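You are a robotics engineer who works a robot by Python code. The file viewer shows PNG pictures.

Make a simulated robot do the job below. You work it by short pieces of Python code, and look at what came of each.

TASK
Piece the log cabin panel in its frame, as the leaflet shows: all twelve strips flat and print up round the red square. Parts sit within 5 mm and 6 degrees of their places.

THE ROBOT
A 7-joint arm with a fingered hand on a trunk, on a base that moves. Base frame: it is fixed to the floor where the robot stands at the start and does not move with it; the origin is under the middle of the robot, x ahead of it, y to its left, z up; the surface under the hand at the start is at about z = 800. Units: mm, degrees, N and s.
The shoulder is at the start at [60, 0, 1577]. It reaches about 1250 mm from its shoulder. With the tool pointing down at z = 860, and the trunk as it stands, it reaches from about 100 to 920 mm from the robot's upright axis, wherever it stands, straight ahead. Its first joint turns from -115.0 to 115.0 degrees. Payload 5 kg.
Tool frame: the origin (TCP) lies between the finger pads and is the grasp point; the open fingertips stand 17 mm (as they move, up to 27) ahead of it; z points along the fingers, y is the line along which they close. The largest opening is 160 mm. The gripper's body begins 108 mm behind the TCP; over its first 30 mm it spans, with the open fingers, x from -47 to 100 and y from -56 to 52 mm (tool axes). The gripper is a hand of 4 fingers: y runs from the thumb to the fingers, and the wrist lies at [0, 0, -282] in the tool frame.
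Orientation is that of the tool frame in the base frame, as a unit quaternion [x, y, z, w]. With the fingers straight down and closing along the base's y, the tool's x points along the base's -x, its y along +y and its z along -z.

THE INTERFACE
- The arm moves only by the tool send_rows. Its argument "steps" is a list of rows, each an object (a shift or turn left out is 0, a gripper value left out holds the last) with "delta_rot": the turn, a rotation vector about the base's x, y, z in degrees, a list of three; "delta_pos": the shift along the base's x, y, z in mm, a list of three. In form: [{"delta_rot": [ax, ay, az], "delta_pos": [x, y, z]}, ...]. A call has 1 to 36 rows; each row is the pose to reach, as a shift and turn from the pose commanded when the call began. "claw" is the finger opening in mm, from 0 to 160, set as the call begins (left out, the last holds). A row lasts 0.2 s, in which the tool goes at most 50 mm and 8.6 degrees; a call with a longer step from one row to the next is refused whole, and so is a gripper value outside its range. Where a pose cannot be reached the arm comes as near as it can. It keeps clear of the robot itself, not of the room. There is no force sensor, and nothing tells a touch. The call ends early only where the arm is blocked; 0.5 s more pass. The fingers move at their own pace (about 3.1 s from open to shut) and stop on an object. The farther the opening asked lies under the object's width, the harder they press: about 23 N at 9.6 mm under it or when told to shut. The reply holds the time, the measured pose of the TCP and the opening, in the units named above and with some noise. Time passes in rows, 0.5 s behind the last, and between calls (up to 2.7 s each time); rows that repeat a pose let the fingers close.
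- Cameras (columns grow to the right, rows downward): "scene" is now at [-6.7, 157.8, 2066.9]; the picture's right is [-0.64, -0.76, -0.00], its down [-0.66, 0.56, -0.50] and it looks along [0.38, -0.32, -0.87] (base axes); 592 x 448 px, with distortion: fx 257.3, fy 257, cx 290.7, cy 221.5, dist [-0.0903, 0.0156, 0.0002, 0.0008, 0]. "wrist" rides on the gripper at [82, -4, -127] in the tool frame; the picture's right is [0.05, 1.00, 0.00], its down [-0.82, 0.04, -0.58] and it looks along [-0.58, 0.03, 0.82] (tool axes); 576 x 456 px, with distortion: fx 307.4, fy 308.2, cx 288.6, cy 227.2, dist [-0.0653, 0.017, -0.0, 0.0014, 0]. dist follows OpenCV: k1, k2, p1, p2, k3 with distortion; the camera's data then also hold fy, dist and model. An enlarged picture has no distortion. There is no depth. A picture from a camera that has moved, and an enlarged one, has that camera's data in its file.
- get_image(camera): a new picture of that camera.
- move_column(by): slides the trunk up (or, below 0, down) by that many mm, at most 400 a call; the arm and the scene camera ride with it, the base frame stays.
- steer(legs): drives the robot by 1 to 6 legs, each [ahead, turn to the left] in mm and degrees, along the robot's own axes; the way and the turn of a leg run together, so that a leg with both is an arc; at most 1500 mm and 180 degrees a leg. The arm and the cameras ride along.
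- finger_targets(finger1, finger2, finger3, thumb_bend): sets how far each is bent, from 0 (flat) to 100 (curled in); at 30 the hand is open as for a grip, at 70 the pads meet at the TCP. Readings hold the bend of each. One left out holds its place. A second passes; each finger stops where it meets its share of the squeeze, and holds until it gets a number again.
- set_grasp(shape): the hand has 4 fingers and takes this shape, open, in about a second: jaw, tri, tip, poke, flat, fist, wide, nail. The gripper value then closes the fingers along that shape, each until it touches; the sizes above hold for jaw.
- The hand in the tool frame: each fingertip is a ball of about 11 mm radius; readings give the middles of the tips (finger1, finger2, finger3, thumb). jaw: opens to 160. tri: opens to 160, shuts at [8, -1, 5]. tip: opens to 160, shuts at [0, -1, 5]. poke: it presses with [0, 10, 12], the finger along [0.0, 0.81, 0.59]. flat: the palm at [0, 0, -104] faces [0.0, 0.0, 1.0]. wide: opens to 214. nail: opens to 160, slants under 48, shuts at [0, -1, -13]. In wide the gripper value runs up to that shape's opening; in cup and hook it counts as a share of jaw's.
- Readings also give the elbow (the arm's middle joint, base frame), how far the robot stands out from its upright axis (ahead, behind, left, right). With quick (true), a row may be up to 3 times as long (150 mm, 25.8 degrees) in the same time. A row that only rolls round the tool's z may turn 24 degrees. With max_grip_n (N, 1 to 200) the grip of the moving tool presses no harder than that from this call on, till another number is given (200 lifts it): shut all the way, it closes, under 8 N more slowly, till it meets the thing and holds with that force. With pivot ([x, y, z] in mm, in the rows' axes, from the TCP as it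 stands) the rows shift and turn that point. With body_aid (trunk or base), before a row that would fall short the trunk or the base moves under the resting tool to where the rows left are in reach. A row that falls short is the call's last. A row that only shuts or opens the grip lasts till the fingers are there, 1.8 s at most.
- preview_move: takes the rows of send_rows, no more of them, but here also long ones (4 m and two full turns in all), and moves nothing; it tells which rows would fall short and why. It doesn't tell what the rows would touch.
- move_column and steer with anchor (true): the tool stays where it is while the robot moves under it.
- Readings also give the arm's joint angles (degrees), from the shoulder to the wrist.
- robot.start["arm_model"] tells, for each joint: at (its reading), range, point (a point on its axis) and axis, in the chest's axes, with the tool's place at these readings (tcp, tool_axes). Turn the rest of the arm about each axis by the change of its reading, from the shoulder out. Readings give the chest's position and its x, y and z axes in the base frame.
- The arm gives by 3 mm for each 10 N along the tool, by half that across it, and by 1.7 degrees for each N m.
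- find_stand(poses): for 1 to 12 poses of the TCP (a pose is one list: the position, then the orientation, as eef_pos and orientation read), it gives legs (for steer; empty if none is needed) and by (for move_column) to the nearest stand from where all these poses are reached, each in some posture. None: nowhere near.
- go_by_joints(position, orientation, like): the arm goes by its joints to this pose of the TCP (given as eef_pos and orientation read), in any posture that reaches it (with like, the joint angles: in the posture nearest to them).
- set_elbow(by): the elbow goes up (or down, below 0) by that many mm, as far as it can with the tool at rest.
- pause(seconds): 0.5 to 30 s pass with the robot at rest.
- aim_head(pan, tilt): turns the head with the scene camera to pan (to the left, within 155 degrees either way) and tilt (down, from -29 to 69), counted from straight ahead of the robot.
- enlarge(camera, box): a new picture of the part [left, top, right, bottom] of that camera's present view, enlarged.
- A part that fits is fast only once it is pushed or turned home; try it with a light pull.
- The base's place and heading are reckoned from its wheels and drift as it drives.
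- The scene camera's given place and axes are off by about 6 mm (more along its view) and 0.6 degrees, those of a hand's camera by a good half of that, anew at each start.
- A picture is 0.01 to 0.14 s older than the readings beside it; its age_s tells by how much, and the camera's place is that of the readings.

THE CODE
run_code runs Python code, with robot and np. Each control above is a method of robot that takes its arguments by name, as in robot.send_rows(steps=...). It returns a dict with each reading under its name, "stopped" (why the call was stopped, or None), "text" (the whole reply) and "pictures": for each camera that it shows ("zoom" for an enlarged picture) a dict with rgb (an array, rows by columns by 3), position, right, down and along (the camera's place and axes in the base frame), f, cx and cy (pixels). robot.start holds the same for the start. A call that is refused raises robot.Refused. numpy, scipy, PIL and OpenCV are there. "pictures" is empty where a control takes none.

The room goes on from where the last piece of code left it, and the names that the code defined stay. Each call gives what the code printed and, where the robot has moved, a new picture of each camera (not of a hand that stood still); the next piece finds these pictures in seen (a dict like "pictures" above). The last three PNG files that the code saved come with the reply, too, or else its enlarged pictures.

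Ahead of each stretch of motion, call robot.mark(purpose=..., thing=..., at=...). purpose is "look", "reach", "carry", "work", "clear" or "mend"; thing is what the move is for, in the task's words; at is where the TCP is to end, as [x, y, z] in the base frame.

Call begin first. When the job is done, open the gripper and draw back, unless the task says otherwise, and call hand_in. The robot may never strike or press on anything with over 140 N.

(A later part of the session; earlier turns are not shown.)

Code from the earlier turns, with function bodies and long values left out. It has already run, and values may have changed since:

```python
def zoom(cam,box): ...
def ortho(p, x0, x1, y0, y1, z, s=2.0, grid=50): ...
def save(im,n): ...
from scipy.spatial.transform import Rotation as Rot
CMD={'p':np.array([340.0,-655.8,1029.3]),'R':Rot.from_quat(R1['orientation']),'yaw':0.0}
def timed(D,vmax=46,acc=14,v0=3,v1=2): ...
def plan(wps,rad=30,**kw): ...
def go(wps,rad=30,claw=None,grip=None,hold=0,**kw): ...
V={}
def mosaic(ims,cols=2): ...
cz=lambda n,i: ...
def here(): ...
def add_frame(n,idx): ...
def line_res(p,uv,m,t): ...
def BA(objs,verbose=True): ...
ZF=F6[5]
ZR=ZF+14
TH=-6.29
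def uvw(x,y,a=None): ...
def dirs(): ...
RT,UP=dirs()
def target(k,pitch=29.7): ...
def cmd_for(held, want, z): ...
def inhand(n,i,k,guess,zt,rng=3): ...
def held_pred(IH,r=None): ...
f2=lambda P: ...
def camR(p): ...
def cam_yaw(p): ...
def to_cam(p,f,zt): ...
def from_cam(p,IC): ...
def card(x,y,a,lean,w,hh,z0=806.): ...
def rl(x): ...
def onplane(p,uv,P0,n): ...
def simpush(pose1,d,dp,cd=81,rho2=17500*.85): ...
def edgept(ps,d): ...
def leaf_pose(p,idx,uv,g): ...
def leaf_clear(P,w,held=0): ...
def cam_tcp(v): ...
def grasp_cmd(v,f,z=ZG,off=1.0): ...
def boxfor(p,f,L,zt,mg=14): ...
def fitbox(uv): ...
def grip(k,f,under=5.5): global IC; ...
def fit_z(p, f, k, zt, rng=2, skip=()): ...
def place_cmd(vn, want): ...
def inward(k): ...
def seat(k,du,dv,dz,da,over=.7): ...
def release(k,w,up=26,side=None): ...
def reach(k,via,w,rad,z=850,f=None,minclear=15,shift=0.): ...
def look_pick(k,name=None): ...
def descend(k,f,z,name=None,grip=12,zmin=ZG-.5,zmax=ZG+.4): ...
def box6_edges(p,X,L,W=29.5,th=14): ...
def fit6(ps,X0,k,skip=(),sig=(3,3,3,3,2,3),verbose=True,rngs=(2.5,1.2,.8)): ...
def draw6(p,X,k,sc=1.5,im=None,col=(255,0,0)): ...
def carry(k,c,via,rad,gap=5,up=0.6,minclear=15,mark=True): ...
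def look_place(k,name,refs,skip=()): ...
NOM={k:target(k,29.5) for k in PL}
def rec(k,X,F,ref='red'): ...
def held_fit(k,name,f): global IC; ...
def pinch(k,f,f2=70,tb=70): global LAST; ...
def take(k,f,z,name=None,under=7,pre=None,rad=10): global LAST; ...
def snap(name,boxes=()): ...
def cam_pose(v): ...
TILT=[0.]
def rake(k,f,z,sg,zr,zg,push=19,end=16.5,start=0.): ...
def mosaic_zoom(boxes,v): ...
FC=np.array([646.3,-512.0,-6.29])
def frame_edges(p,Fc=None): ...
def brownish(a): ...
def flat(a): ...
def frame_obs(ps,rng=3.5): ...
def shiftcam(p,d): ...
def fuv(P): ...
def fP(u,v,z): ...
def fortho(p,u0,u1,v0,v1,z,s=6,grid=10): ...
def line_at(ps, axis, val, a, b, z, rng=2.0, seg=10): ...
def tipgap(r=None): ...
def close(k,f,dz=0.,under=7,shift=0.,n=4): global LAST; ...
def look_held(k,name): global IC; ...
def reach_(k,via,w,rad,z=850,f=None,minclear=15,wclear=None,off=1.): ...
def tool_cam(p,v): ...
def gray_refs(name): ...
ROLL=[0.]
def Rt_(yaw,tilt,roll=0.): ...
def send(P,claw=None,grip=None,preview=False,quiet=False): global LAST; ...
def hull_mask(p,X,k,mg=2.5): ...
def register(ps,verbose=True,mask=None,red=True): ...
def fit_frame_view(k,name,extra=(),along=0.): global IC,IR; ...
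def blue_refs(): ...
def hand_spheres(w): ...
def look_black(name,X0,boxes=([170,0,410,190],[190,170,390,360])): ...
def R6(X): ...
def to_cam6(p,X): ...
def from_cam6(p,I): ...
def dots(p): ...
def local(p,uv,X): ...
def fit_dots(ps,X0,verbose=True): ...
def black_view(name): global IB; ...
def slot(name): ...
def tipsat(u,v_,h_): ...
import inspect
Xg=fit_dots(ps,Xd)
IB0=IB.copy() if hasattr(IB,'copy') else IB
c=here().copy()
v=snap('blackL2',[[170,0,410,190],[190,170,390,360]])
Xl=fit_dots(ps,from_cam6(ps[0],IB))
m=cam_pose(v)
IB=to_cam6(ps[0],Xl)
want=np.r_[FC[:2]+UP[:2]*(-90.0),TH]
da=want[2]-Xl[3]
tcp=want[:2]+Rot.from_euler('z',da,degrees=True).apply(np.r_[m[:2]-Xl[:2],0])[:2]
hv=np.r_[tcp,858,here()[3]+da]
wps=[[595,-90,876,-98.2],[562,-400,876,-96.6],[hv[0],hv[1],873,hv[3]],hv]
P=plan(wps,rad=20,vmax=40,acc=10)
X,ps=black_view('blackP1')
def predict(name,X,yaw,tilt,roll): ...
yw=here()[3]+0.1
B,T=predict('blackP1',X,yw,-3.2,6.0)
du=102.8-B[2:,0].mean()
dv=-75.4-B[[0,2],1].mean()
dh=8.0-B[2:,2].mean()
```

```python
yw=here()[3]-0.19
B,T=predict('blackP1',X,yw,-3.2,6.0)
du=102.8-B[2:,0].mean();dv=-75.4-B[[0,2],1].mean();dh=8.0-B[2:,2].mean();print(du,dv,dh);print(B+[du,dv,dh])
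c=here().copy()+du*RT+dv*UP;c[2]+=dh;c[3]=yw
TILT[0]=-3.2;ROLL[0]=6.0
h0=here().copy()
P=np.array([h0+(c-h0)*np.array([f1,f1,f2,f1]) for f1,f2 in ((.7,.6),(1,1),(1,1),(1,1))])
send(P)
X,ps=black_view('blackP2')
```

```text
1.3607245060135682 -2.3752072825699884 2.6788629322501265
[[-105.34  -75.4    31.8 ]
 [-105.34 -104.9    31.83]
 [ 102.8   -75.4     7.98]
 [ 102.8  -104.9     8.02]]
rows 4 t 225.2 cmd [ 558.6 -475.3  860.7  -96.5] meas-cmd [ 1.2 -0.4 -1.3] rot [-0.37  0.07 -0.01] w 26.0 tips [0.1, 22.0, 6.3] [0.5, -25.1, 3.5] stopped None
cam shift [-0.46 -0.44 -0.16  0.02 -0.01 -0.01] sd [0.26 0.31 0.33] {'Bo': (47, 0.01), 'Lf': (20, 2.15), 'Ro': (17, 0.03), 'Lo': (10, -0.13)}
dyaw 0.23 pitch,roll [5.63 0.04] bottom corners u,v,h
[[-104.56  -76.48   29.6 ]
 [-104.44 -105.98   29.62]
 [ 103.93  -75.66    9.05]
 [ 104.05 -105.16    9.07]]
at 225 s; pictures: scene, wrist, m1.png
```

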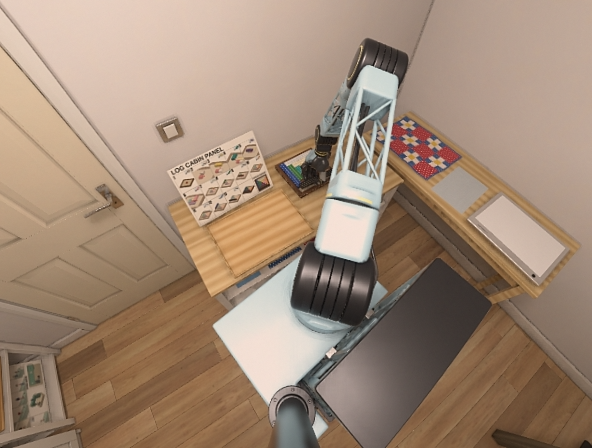

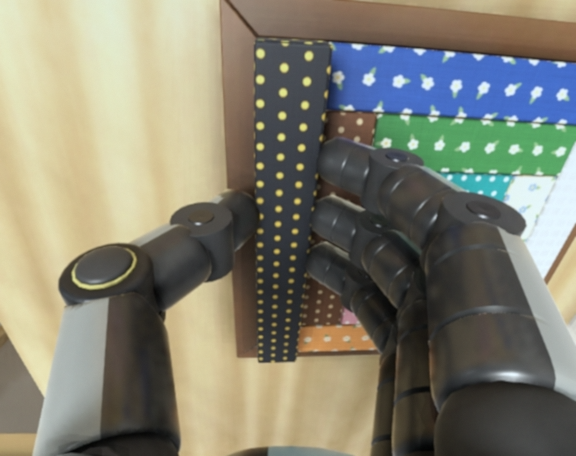

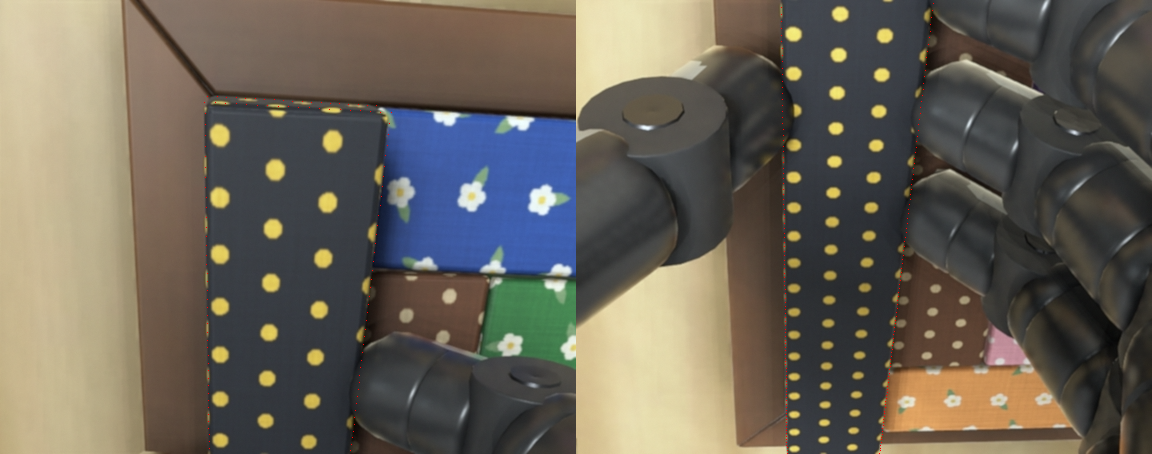

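```python
for nm,XX in (('blackP2',X),):
    v=V[nm];d=v['reg'][0]['position']-cz(nm,0)['position'];m=cam_pose(v)[:3]+d
    T=m+v['Rt'].apply(np.array(v['r']['fingertips']));print(R6(XX).inv().apply(T-XX[:3]));print(np.c_[fuv(T),T[:,2]-ZF])
print(IB0,IB)
z=zoom('wrist',[235,300,335,379]);save(z['rgb'],'m1.png')
zs=zoom('scene',[268,143,346,202]);save(zs['rgb'],'m2.png')
```

```text
[[ 23.78  57.55  -2.26]
 [ 22.94  27.95  -2.59]
 [ 24.37  -1.76  -2.3 ]
 [-24.24  28.44  -2.47]]
[[ -56.47  -67.26   36.65]
 [ -27.04  -67.98   33.41]
 [   2.54  -66.43   30.79]
 [ -27.33 -115.16   33.63]]
(array([ -3.58,  17.17, 171.29]), Rotation.from_matrix(array([[ 1.  ,  0.05,  0.05],
                            [ 0.01, -0.81,  0.59],
                            [ 0.07, -0.58, -0.81]]))) (array([ -3.45,  17.19, 171.14]), Rotation.from_matrix(array([[ 1.  ,  0.05,  0.06],
                            [ 0.01, -0.81,  0.58],
                            [ 0.08, -0.58, -0.81]])))
at 225 s; pictures: m1.png, m2.png
```

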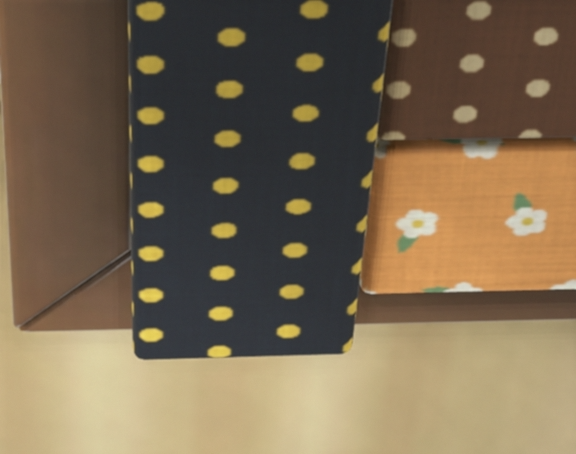

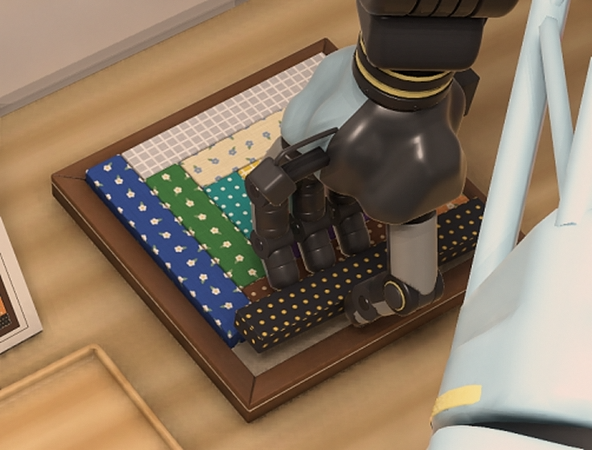

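```python
yw=here()[3]-0.26
B,T=predict('blackP2',X,yw,-3.2,6.6)
du=103.8-B[2:,0].mean();dv=-75.2-B[[0,2],1].mean();dh=25.0-T[2,2];print(du,dv,dh);print(B+[du,dv,dh])
c=here().copy()+du*RT+dv*UP;c[2]+=dh;c[3]=yw
ROLL[0]=6.6
h0=here().copy()
P=np.array([h0+(c-h0)*np.array([f1,f1,f2,f1]) for f1,f2 in ((1,.35),(1,.75),(1,1))])
send(P)
X,ps=black_view('blackP3')
v=V['blackP3'];d=v['reg'][0]['position']-cz('blackP3',0)['position'];m=cam_pose(v)[:3]+d
T=m+v['Rt'].apply(np.array(v['r']['fingertips']));print(np.c_[fuv(T),T[:,2]-ZF]);print(IB[0])
z=zoom('wrist',[235,300,335,379]);save(z['rgb'],'m2.png')
```

```text
0.12847938987043506 0.9750264929430159 -5.488749139660513
[[-104.46  -75.2    24.93]
 [-104.46 -104.7    24.95]
 [ 103.8   -75.2     2.2 ]
 [ 103.8  -104.7     2.22]]
rows 3 t 225.9 cmd [ 559.6 -475.5  855.2  -96.8] meas-cmd [0.5 0.6 1. ] rot [-0.08  0.01  0.15] w 26.0 tips [0.1, 22.0, 6.3] [0.5, -25.1, 3.5] stopped None
cam shift [ 0.44 -0.88 -1.12  0.02 -0.01 -0.03] sd [0.27 0.31 0.35] {'Bo': (47, -0.0), 'Lf': (19, 2.35), 'Lo': (12, -0.11), 'Ro': (9, 0.03)}
dyaw 0.22 pitch,roll [6.36 0.28] bottom corners u,v,h
[[-104.98  -75.95   25.65]
 [-104.87 -105.45   25.8 ]
 [ 103.22  -75.26    2.43]
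 [ 103.34 -104.76    2.58]]
[[ -57.13  -66.16   32.11]
 [ -27.76  -66.91   28.42]
 [   1.78  -65.4    25.33]
 [ -28.1  -114.1    28.61]]
[ -3.45  17.19 171.14]
at 226 s; pictures: scene, wrist, m1.png, m2.png
```

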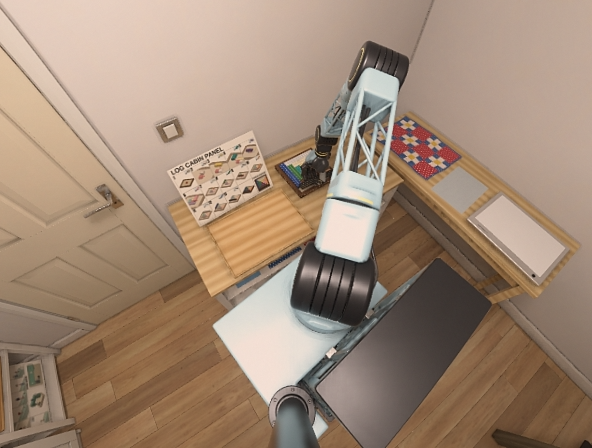

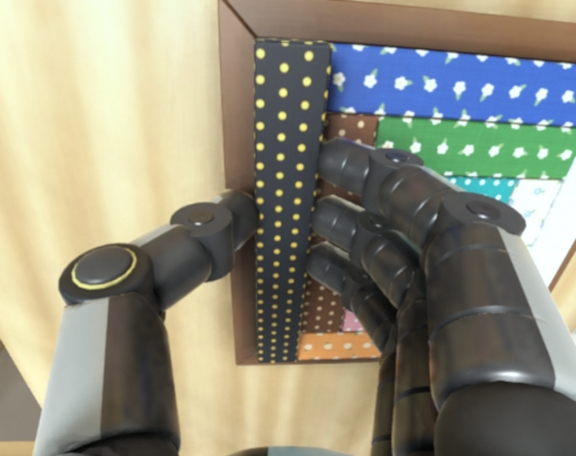

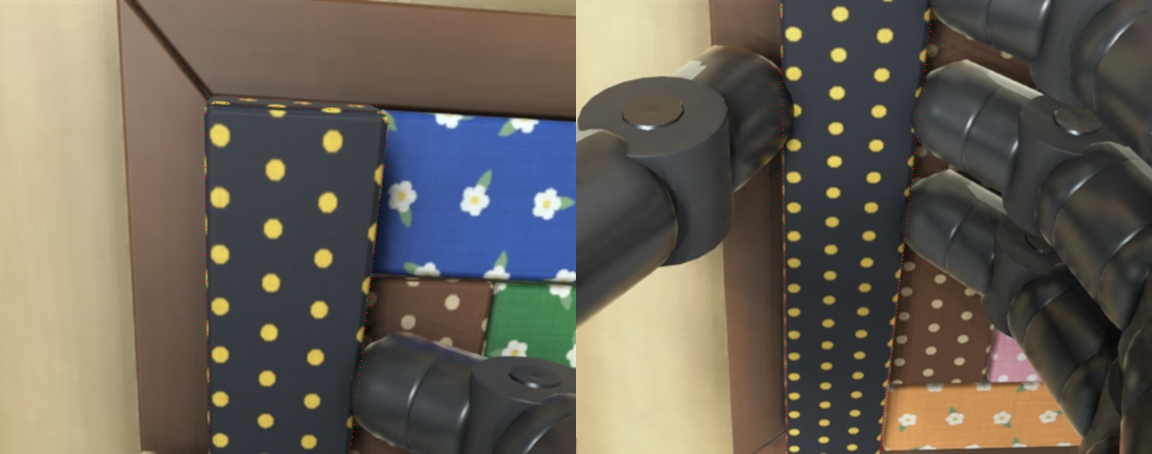

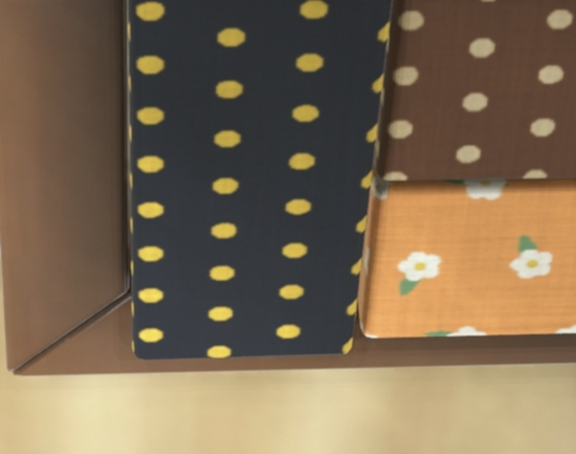

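```python
c=here().copy()+2.3*RT+0.5*UP;c[2]-=1.0;c[3]-=0.25
send(np.array([c,c]))
X,ps=black_view('blackP4')
v=V['blackP4'];d=v['reg'][0]['position']-cz('blackP4',0)['position'];m=cam_pose(v)[:3]+d
T=m+v['Rt'].apply(np.array(v['r']['fingertips']));print(np.c_[fuv(T),T[:,2]-ZF]);print(IB[0])
z=zoom('wrist',[235,300,335,379]);save(z['rgb'],'m2.png')
```

```text
rows 2 t 226.4 cmd [ 559.8 -477.9  854.2  -97. ] meas-cmd [1.5 0.6 1.2] rot [-0.15 -0.05  0.07] w 26.1 tips [0.1, 22.0, 6.3] [0.5, -25.1, 3.5] stopped None
cam shift [-0.22 -0.49 -0.22  0.01 -0.02 -0.04] sd [0.27 0.31 0.34] {'Bo': (47, 0.0), 'Lf': (19, 2.42), 'Lo': (6, -0.12), 'Ro': (9, 0.02)}
dyaw -0.22 pitch,roll [ 6.09 -0.06] bottom corners u,v,h
[[-103.31  -75.17   24.97]
 [-103.43 -104.67   24.94]
 [ 105.    -75.94    2.76]
 [ 104.89 -105.44    2.72]]
[[ -55.72  -66.53   31.48]
 [ -26.13  -66.66   27.94]
 [   3.65  -67.18   24.35]
 [ -26.74 -113.84   28.08]]
[ -3.54  17.24 170.99]
at 226 s; pictures: scene, wrist, m1.png, m2.png
```

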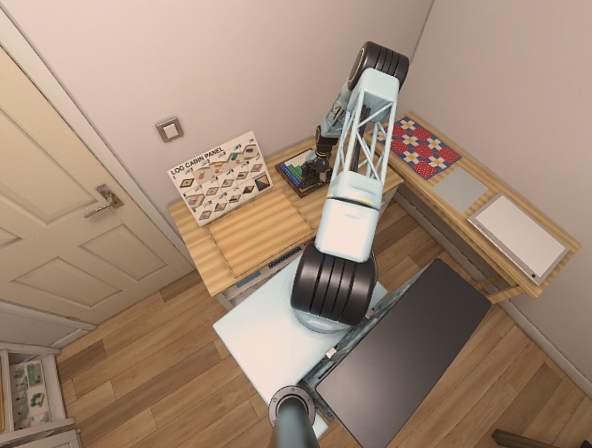

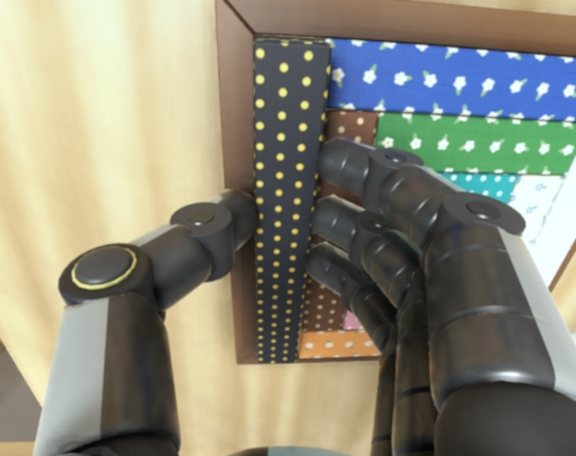

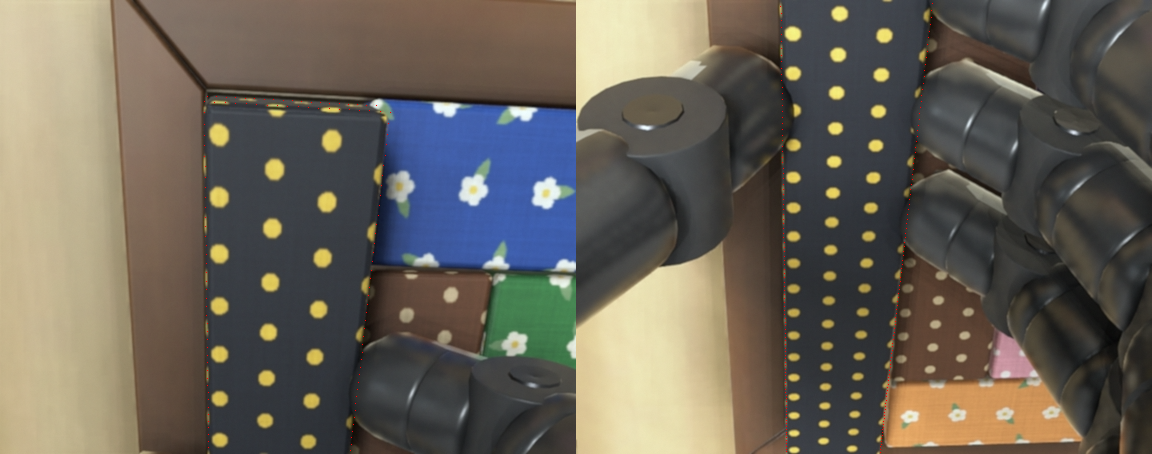

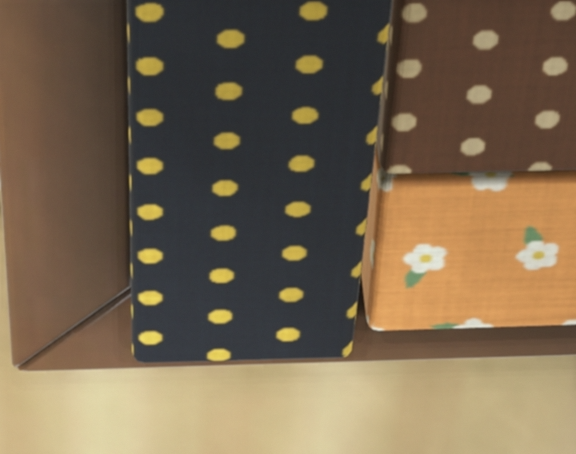

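```python
robot.mark(purpose='clear',thing='black strip',at=[559.8,-477.9,854.2])
c=here().copy()
send(np.array([c+[0,0,.01,0]]*2),claw=36)
v=snap('blackR',([170,0,410,190],[190,170,390,360],[100,0,330,182],[300,0,576,218],[180,230,420,420],[120,100,300,242]));ps=[cz('blackR',i) for i in range(6)]
Xn=np.array([*(FC[:2]+UP[:2]*-90.),ZR,TH,0,0])
d=register(ps,mask=(Xn,'black'));ps=[shiftcam(p,d) for p in ps];v['reg']=ps
X=fit_dots(ps[:2],Xn)
B=X[:3]+R6(X).apply([[i*14.75,j*104.75,-14] for j in (1,-1) for i in (1,-1)]);print('dyaw',round(X[3]-TH,2),'pitch,roll',X[4:6],'bottom corners u,v,h');print(np.c_[fuv(B),B[:,2]-ZF])
save(mosaic([draw6(p,X,'black',1.) for p in ps[:2]]),'m1.png')
zs=zoom('scene',[268,143,346,202]);save(zs['rgb'],'m2.png')
```

```text
rows 2 t 227.8 cmd [ 559.8 -477.9  854.2  -97. ] meas-cmd [-1.6  1.5 -0. ] rot [-0.31 -0.03 -0.09] w 34.8 tips [-0.4, 27.2, 6.4] [-0.5, -29.9, 3.7] stopped None
cam shift [-0.18 -2.73 -1.71  0.   -0.01 -0.02] sd [0.26 0.28 0.35] {'Bo': (48, 0.01), 'Lf': (19, 0.03), 'Lo': (2, -2.75), 'Ro': (9, 0.02)}
dots 70 [ 556.38 -504.25  833.35   -6.35   -0.      0.05] med px 0.07 sd [0.01 0.02 0.06 0.01 0.04 0.2 ]
dyaw -0.06 pitch,roll [-0.    0.05] bottom corners u,v,h
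[[-102.58  -75.38   -2.01]
 [-102.61 -104.88   -1.99]
 [ 106.92  -75.6    -2.  ]
 [ 106.89 -105.1    -1.98]]
at 228 s; pictures: scene, wrist, m1.png, m2.png
```

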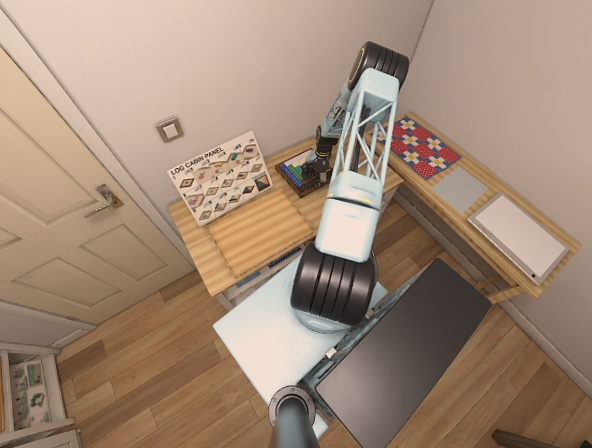

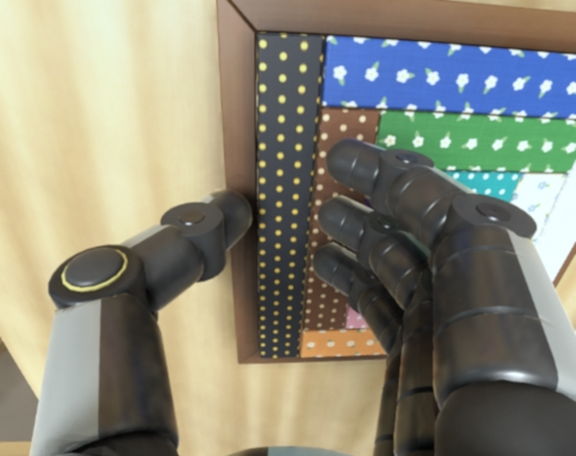

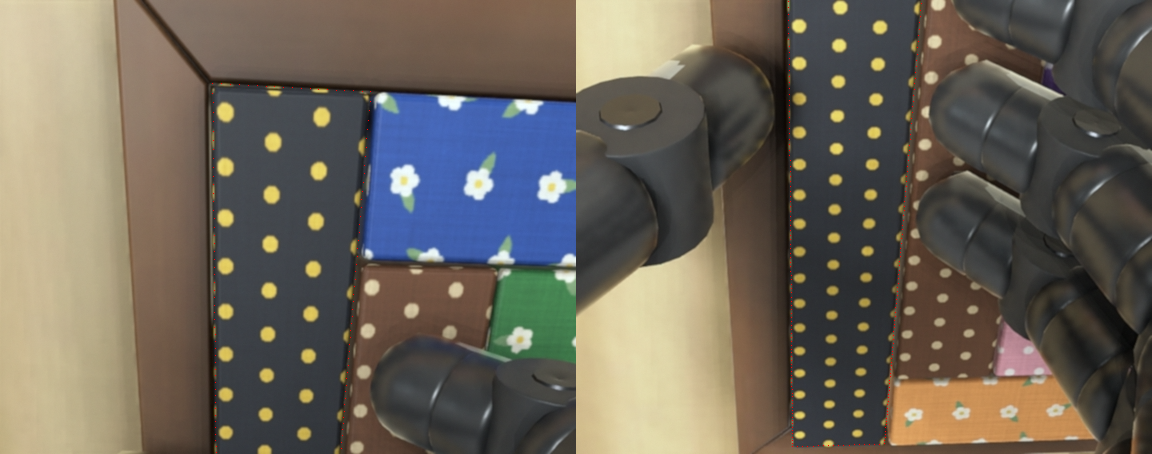

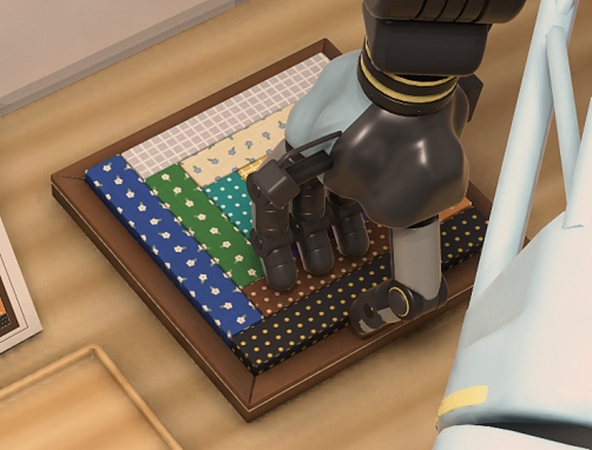

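```python
h=here().copy()
TILT[0]=0.;ROLL[0]=0.
wps=[h+[0,0,60,0],[570,-440,1010,-96.3]]
P=plan(wps,rad=40);print(len(P),leaf_clear(P,110),send(P,preview=True))
robot.mark(purpose='clear',thing='log cabin panel',at=[570,-440,1010])
send(P,claw=110)
v=snap('final',([200,0,520,253],));
save(v['z'][0]['rgb'],'m1.png')
zs=zoom('scene',[268,143,346,202]);save(zs['rgb'],'m2.png')
```

```text
8 (np.float64(142.6), array([ 560., -478.,  854.,  -97.])) every row is in reach
rows 8 t 229.9 cmd [ 570.  -440.  1010.   -96.3] meas-cmd [ 0.  -0.1  2.4] rot [ 0.08 -0.09 -0.19] w 107.9 tips [0.6, 64.6, 6.5] [0.3, -67.0, 3.6] stopped None
at 230 s; pictures: scene, wrist, m1.png, m2.png
```

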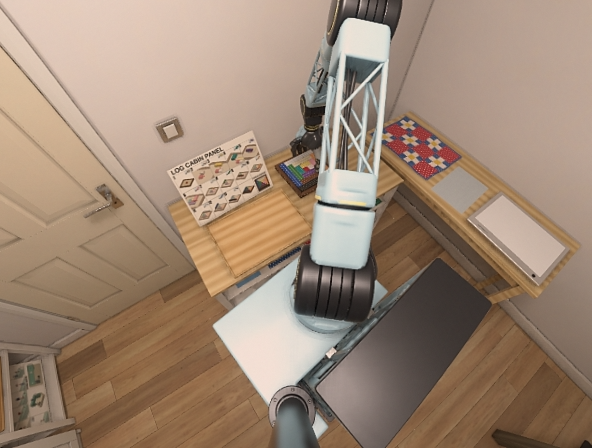

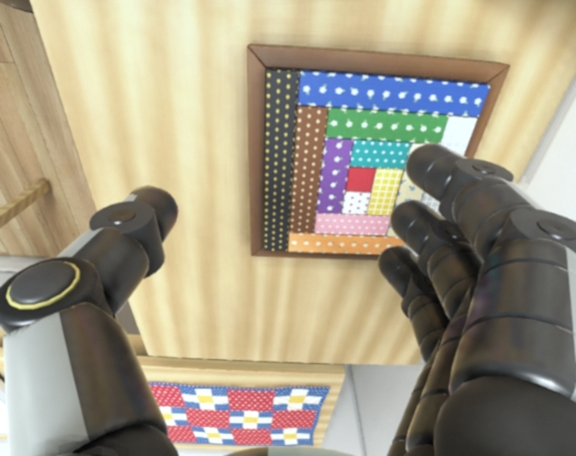

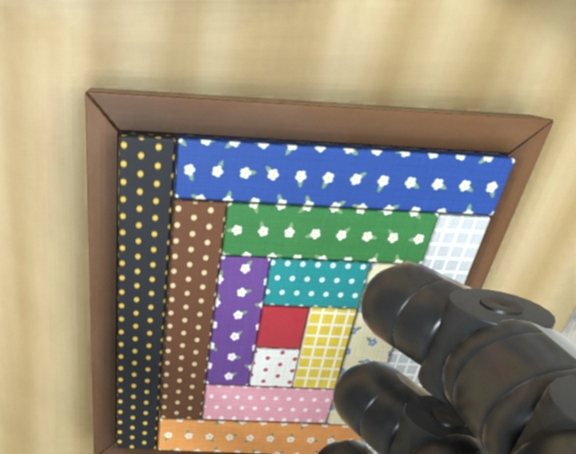

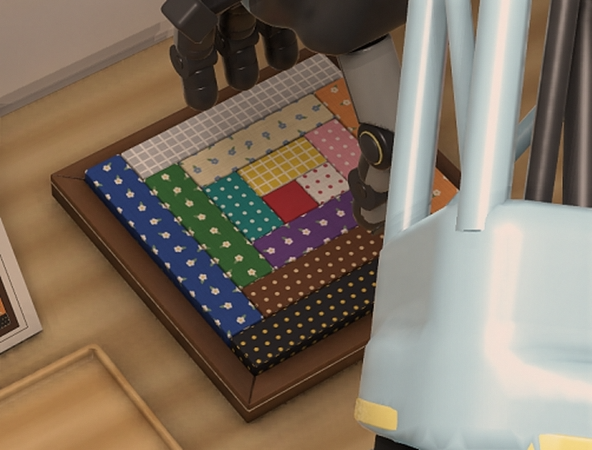

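```python
zl=zoom('scene',[160,125,290,228]);save(zl['rgb'],'m1.png')
zl2=zoom('scene',[222,150,282,200]);save(zl2['rgb'],'m2.png')
v=snap('final2',([235,30,515,270],[240,40,400,170],[240,140,400,270]))
ps=[cz('final2',i) for i in range(3)]
DROP=('Bi','Lf','Bf')
d=register(ps);ps=[shiftcam(p,d) for p in ps]
im=fortho(ps[0],-125,125,-125,125,ZR,3.2,15)
print(type(im),getattr(im,'shape',None))
im2=ortho if False else None
save(im,'m3.png')
print({k:np.round(np.r_[fuv(np.r_[x[:2],ZR][None])[0],x[2]],1) for k,x in NOM.items()})
```

```text
cam shift [ 0.38  0.16 -0.18 -0.   -0.03 -0.04] sd [0.58 0.67 0.36] {'To': (10, -0.01), 'Bo': (61, -0.02), 'Ro': (40, 0.05)}
<class 'numpy.ndarray'> (800, 800, 3)
{'white': array([ 29.7,  -0.2, -96.3]), 'yellow': array([15. , 29.3, -6.3]), 'teal': array([-29.3,  14.6, -96.3]), 'purple': array([  0.2, -29.7,  -6.3]), 'pink': array([ 59.2,  -0.2, -96.3]), 'cream': array([15. , 58.8, -6.3]), 'green': array([-58.8,  14.6, -96.3]), 'brown': array([  0.2, -59.2,  -6.3]), 'orange': array([ 88.7,  -0.2, -96.3]), 'gray': array([15. , 88.3, -6.3]), 'blue': array([-88.3,  14.6, -96.3]), 'black': array([ -0. , -89.5,  -6.3]), 'red': array([  0.2,  -0.2, -96.3])}
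at 230 s; pictures: m1.png, m2.png, m3.png
```

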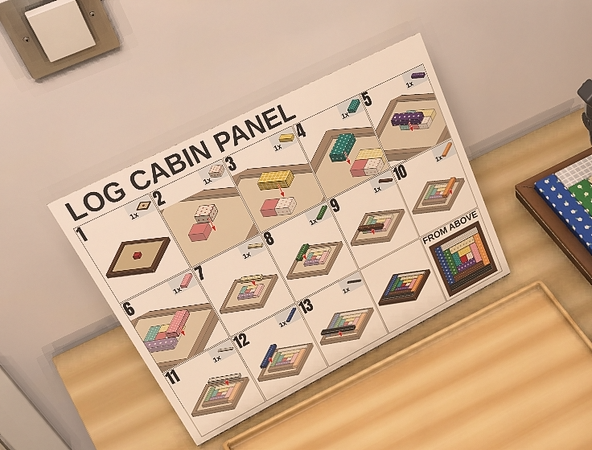

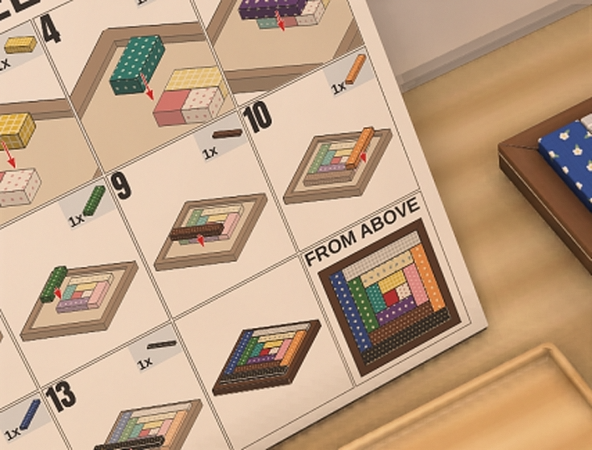

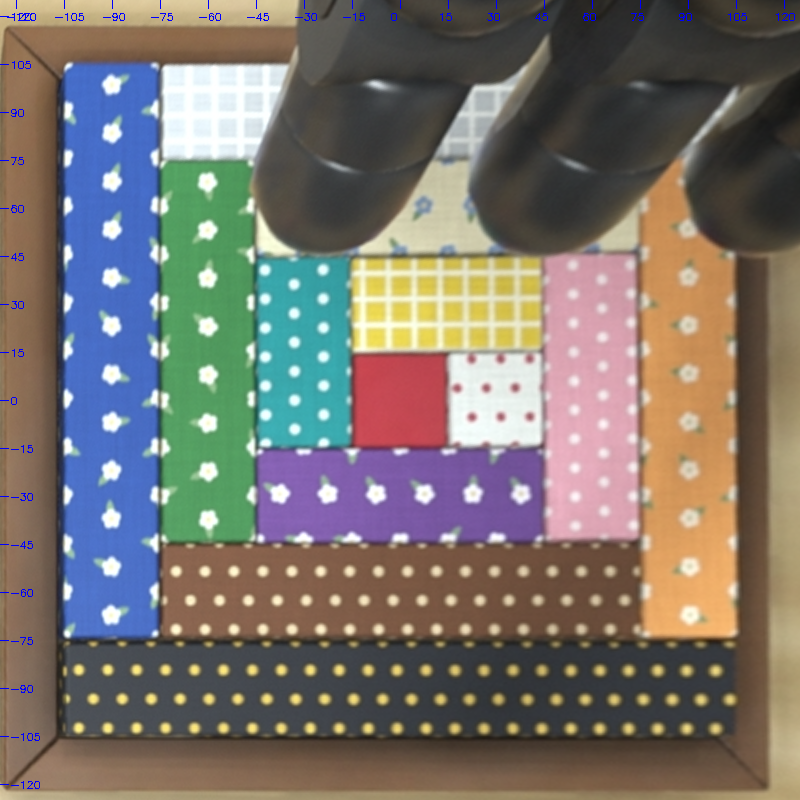

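Request:
hand_in()

```text
Handed in.
```

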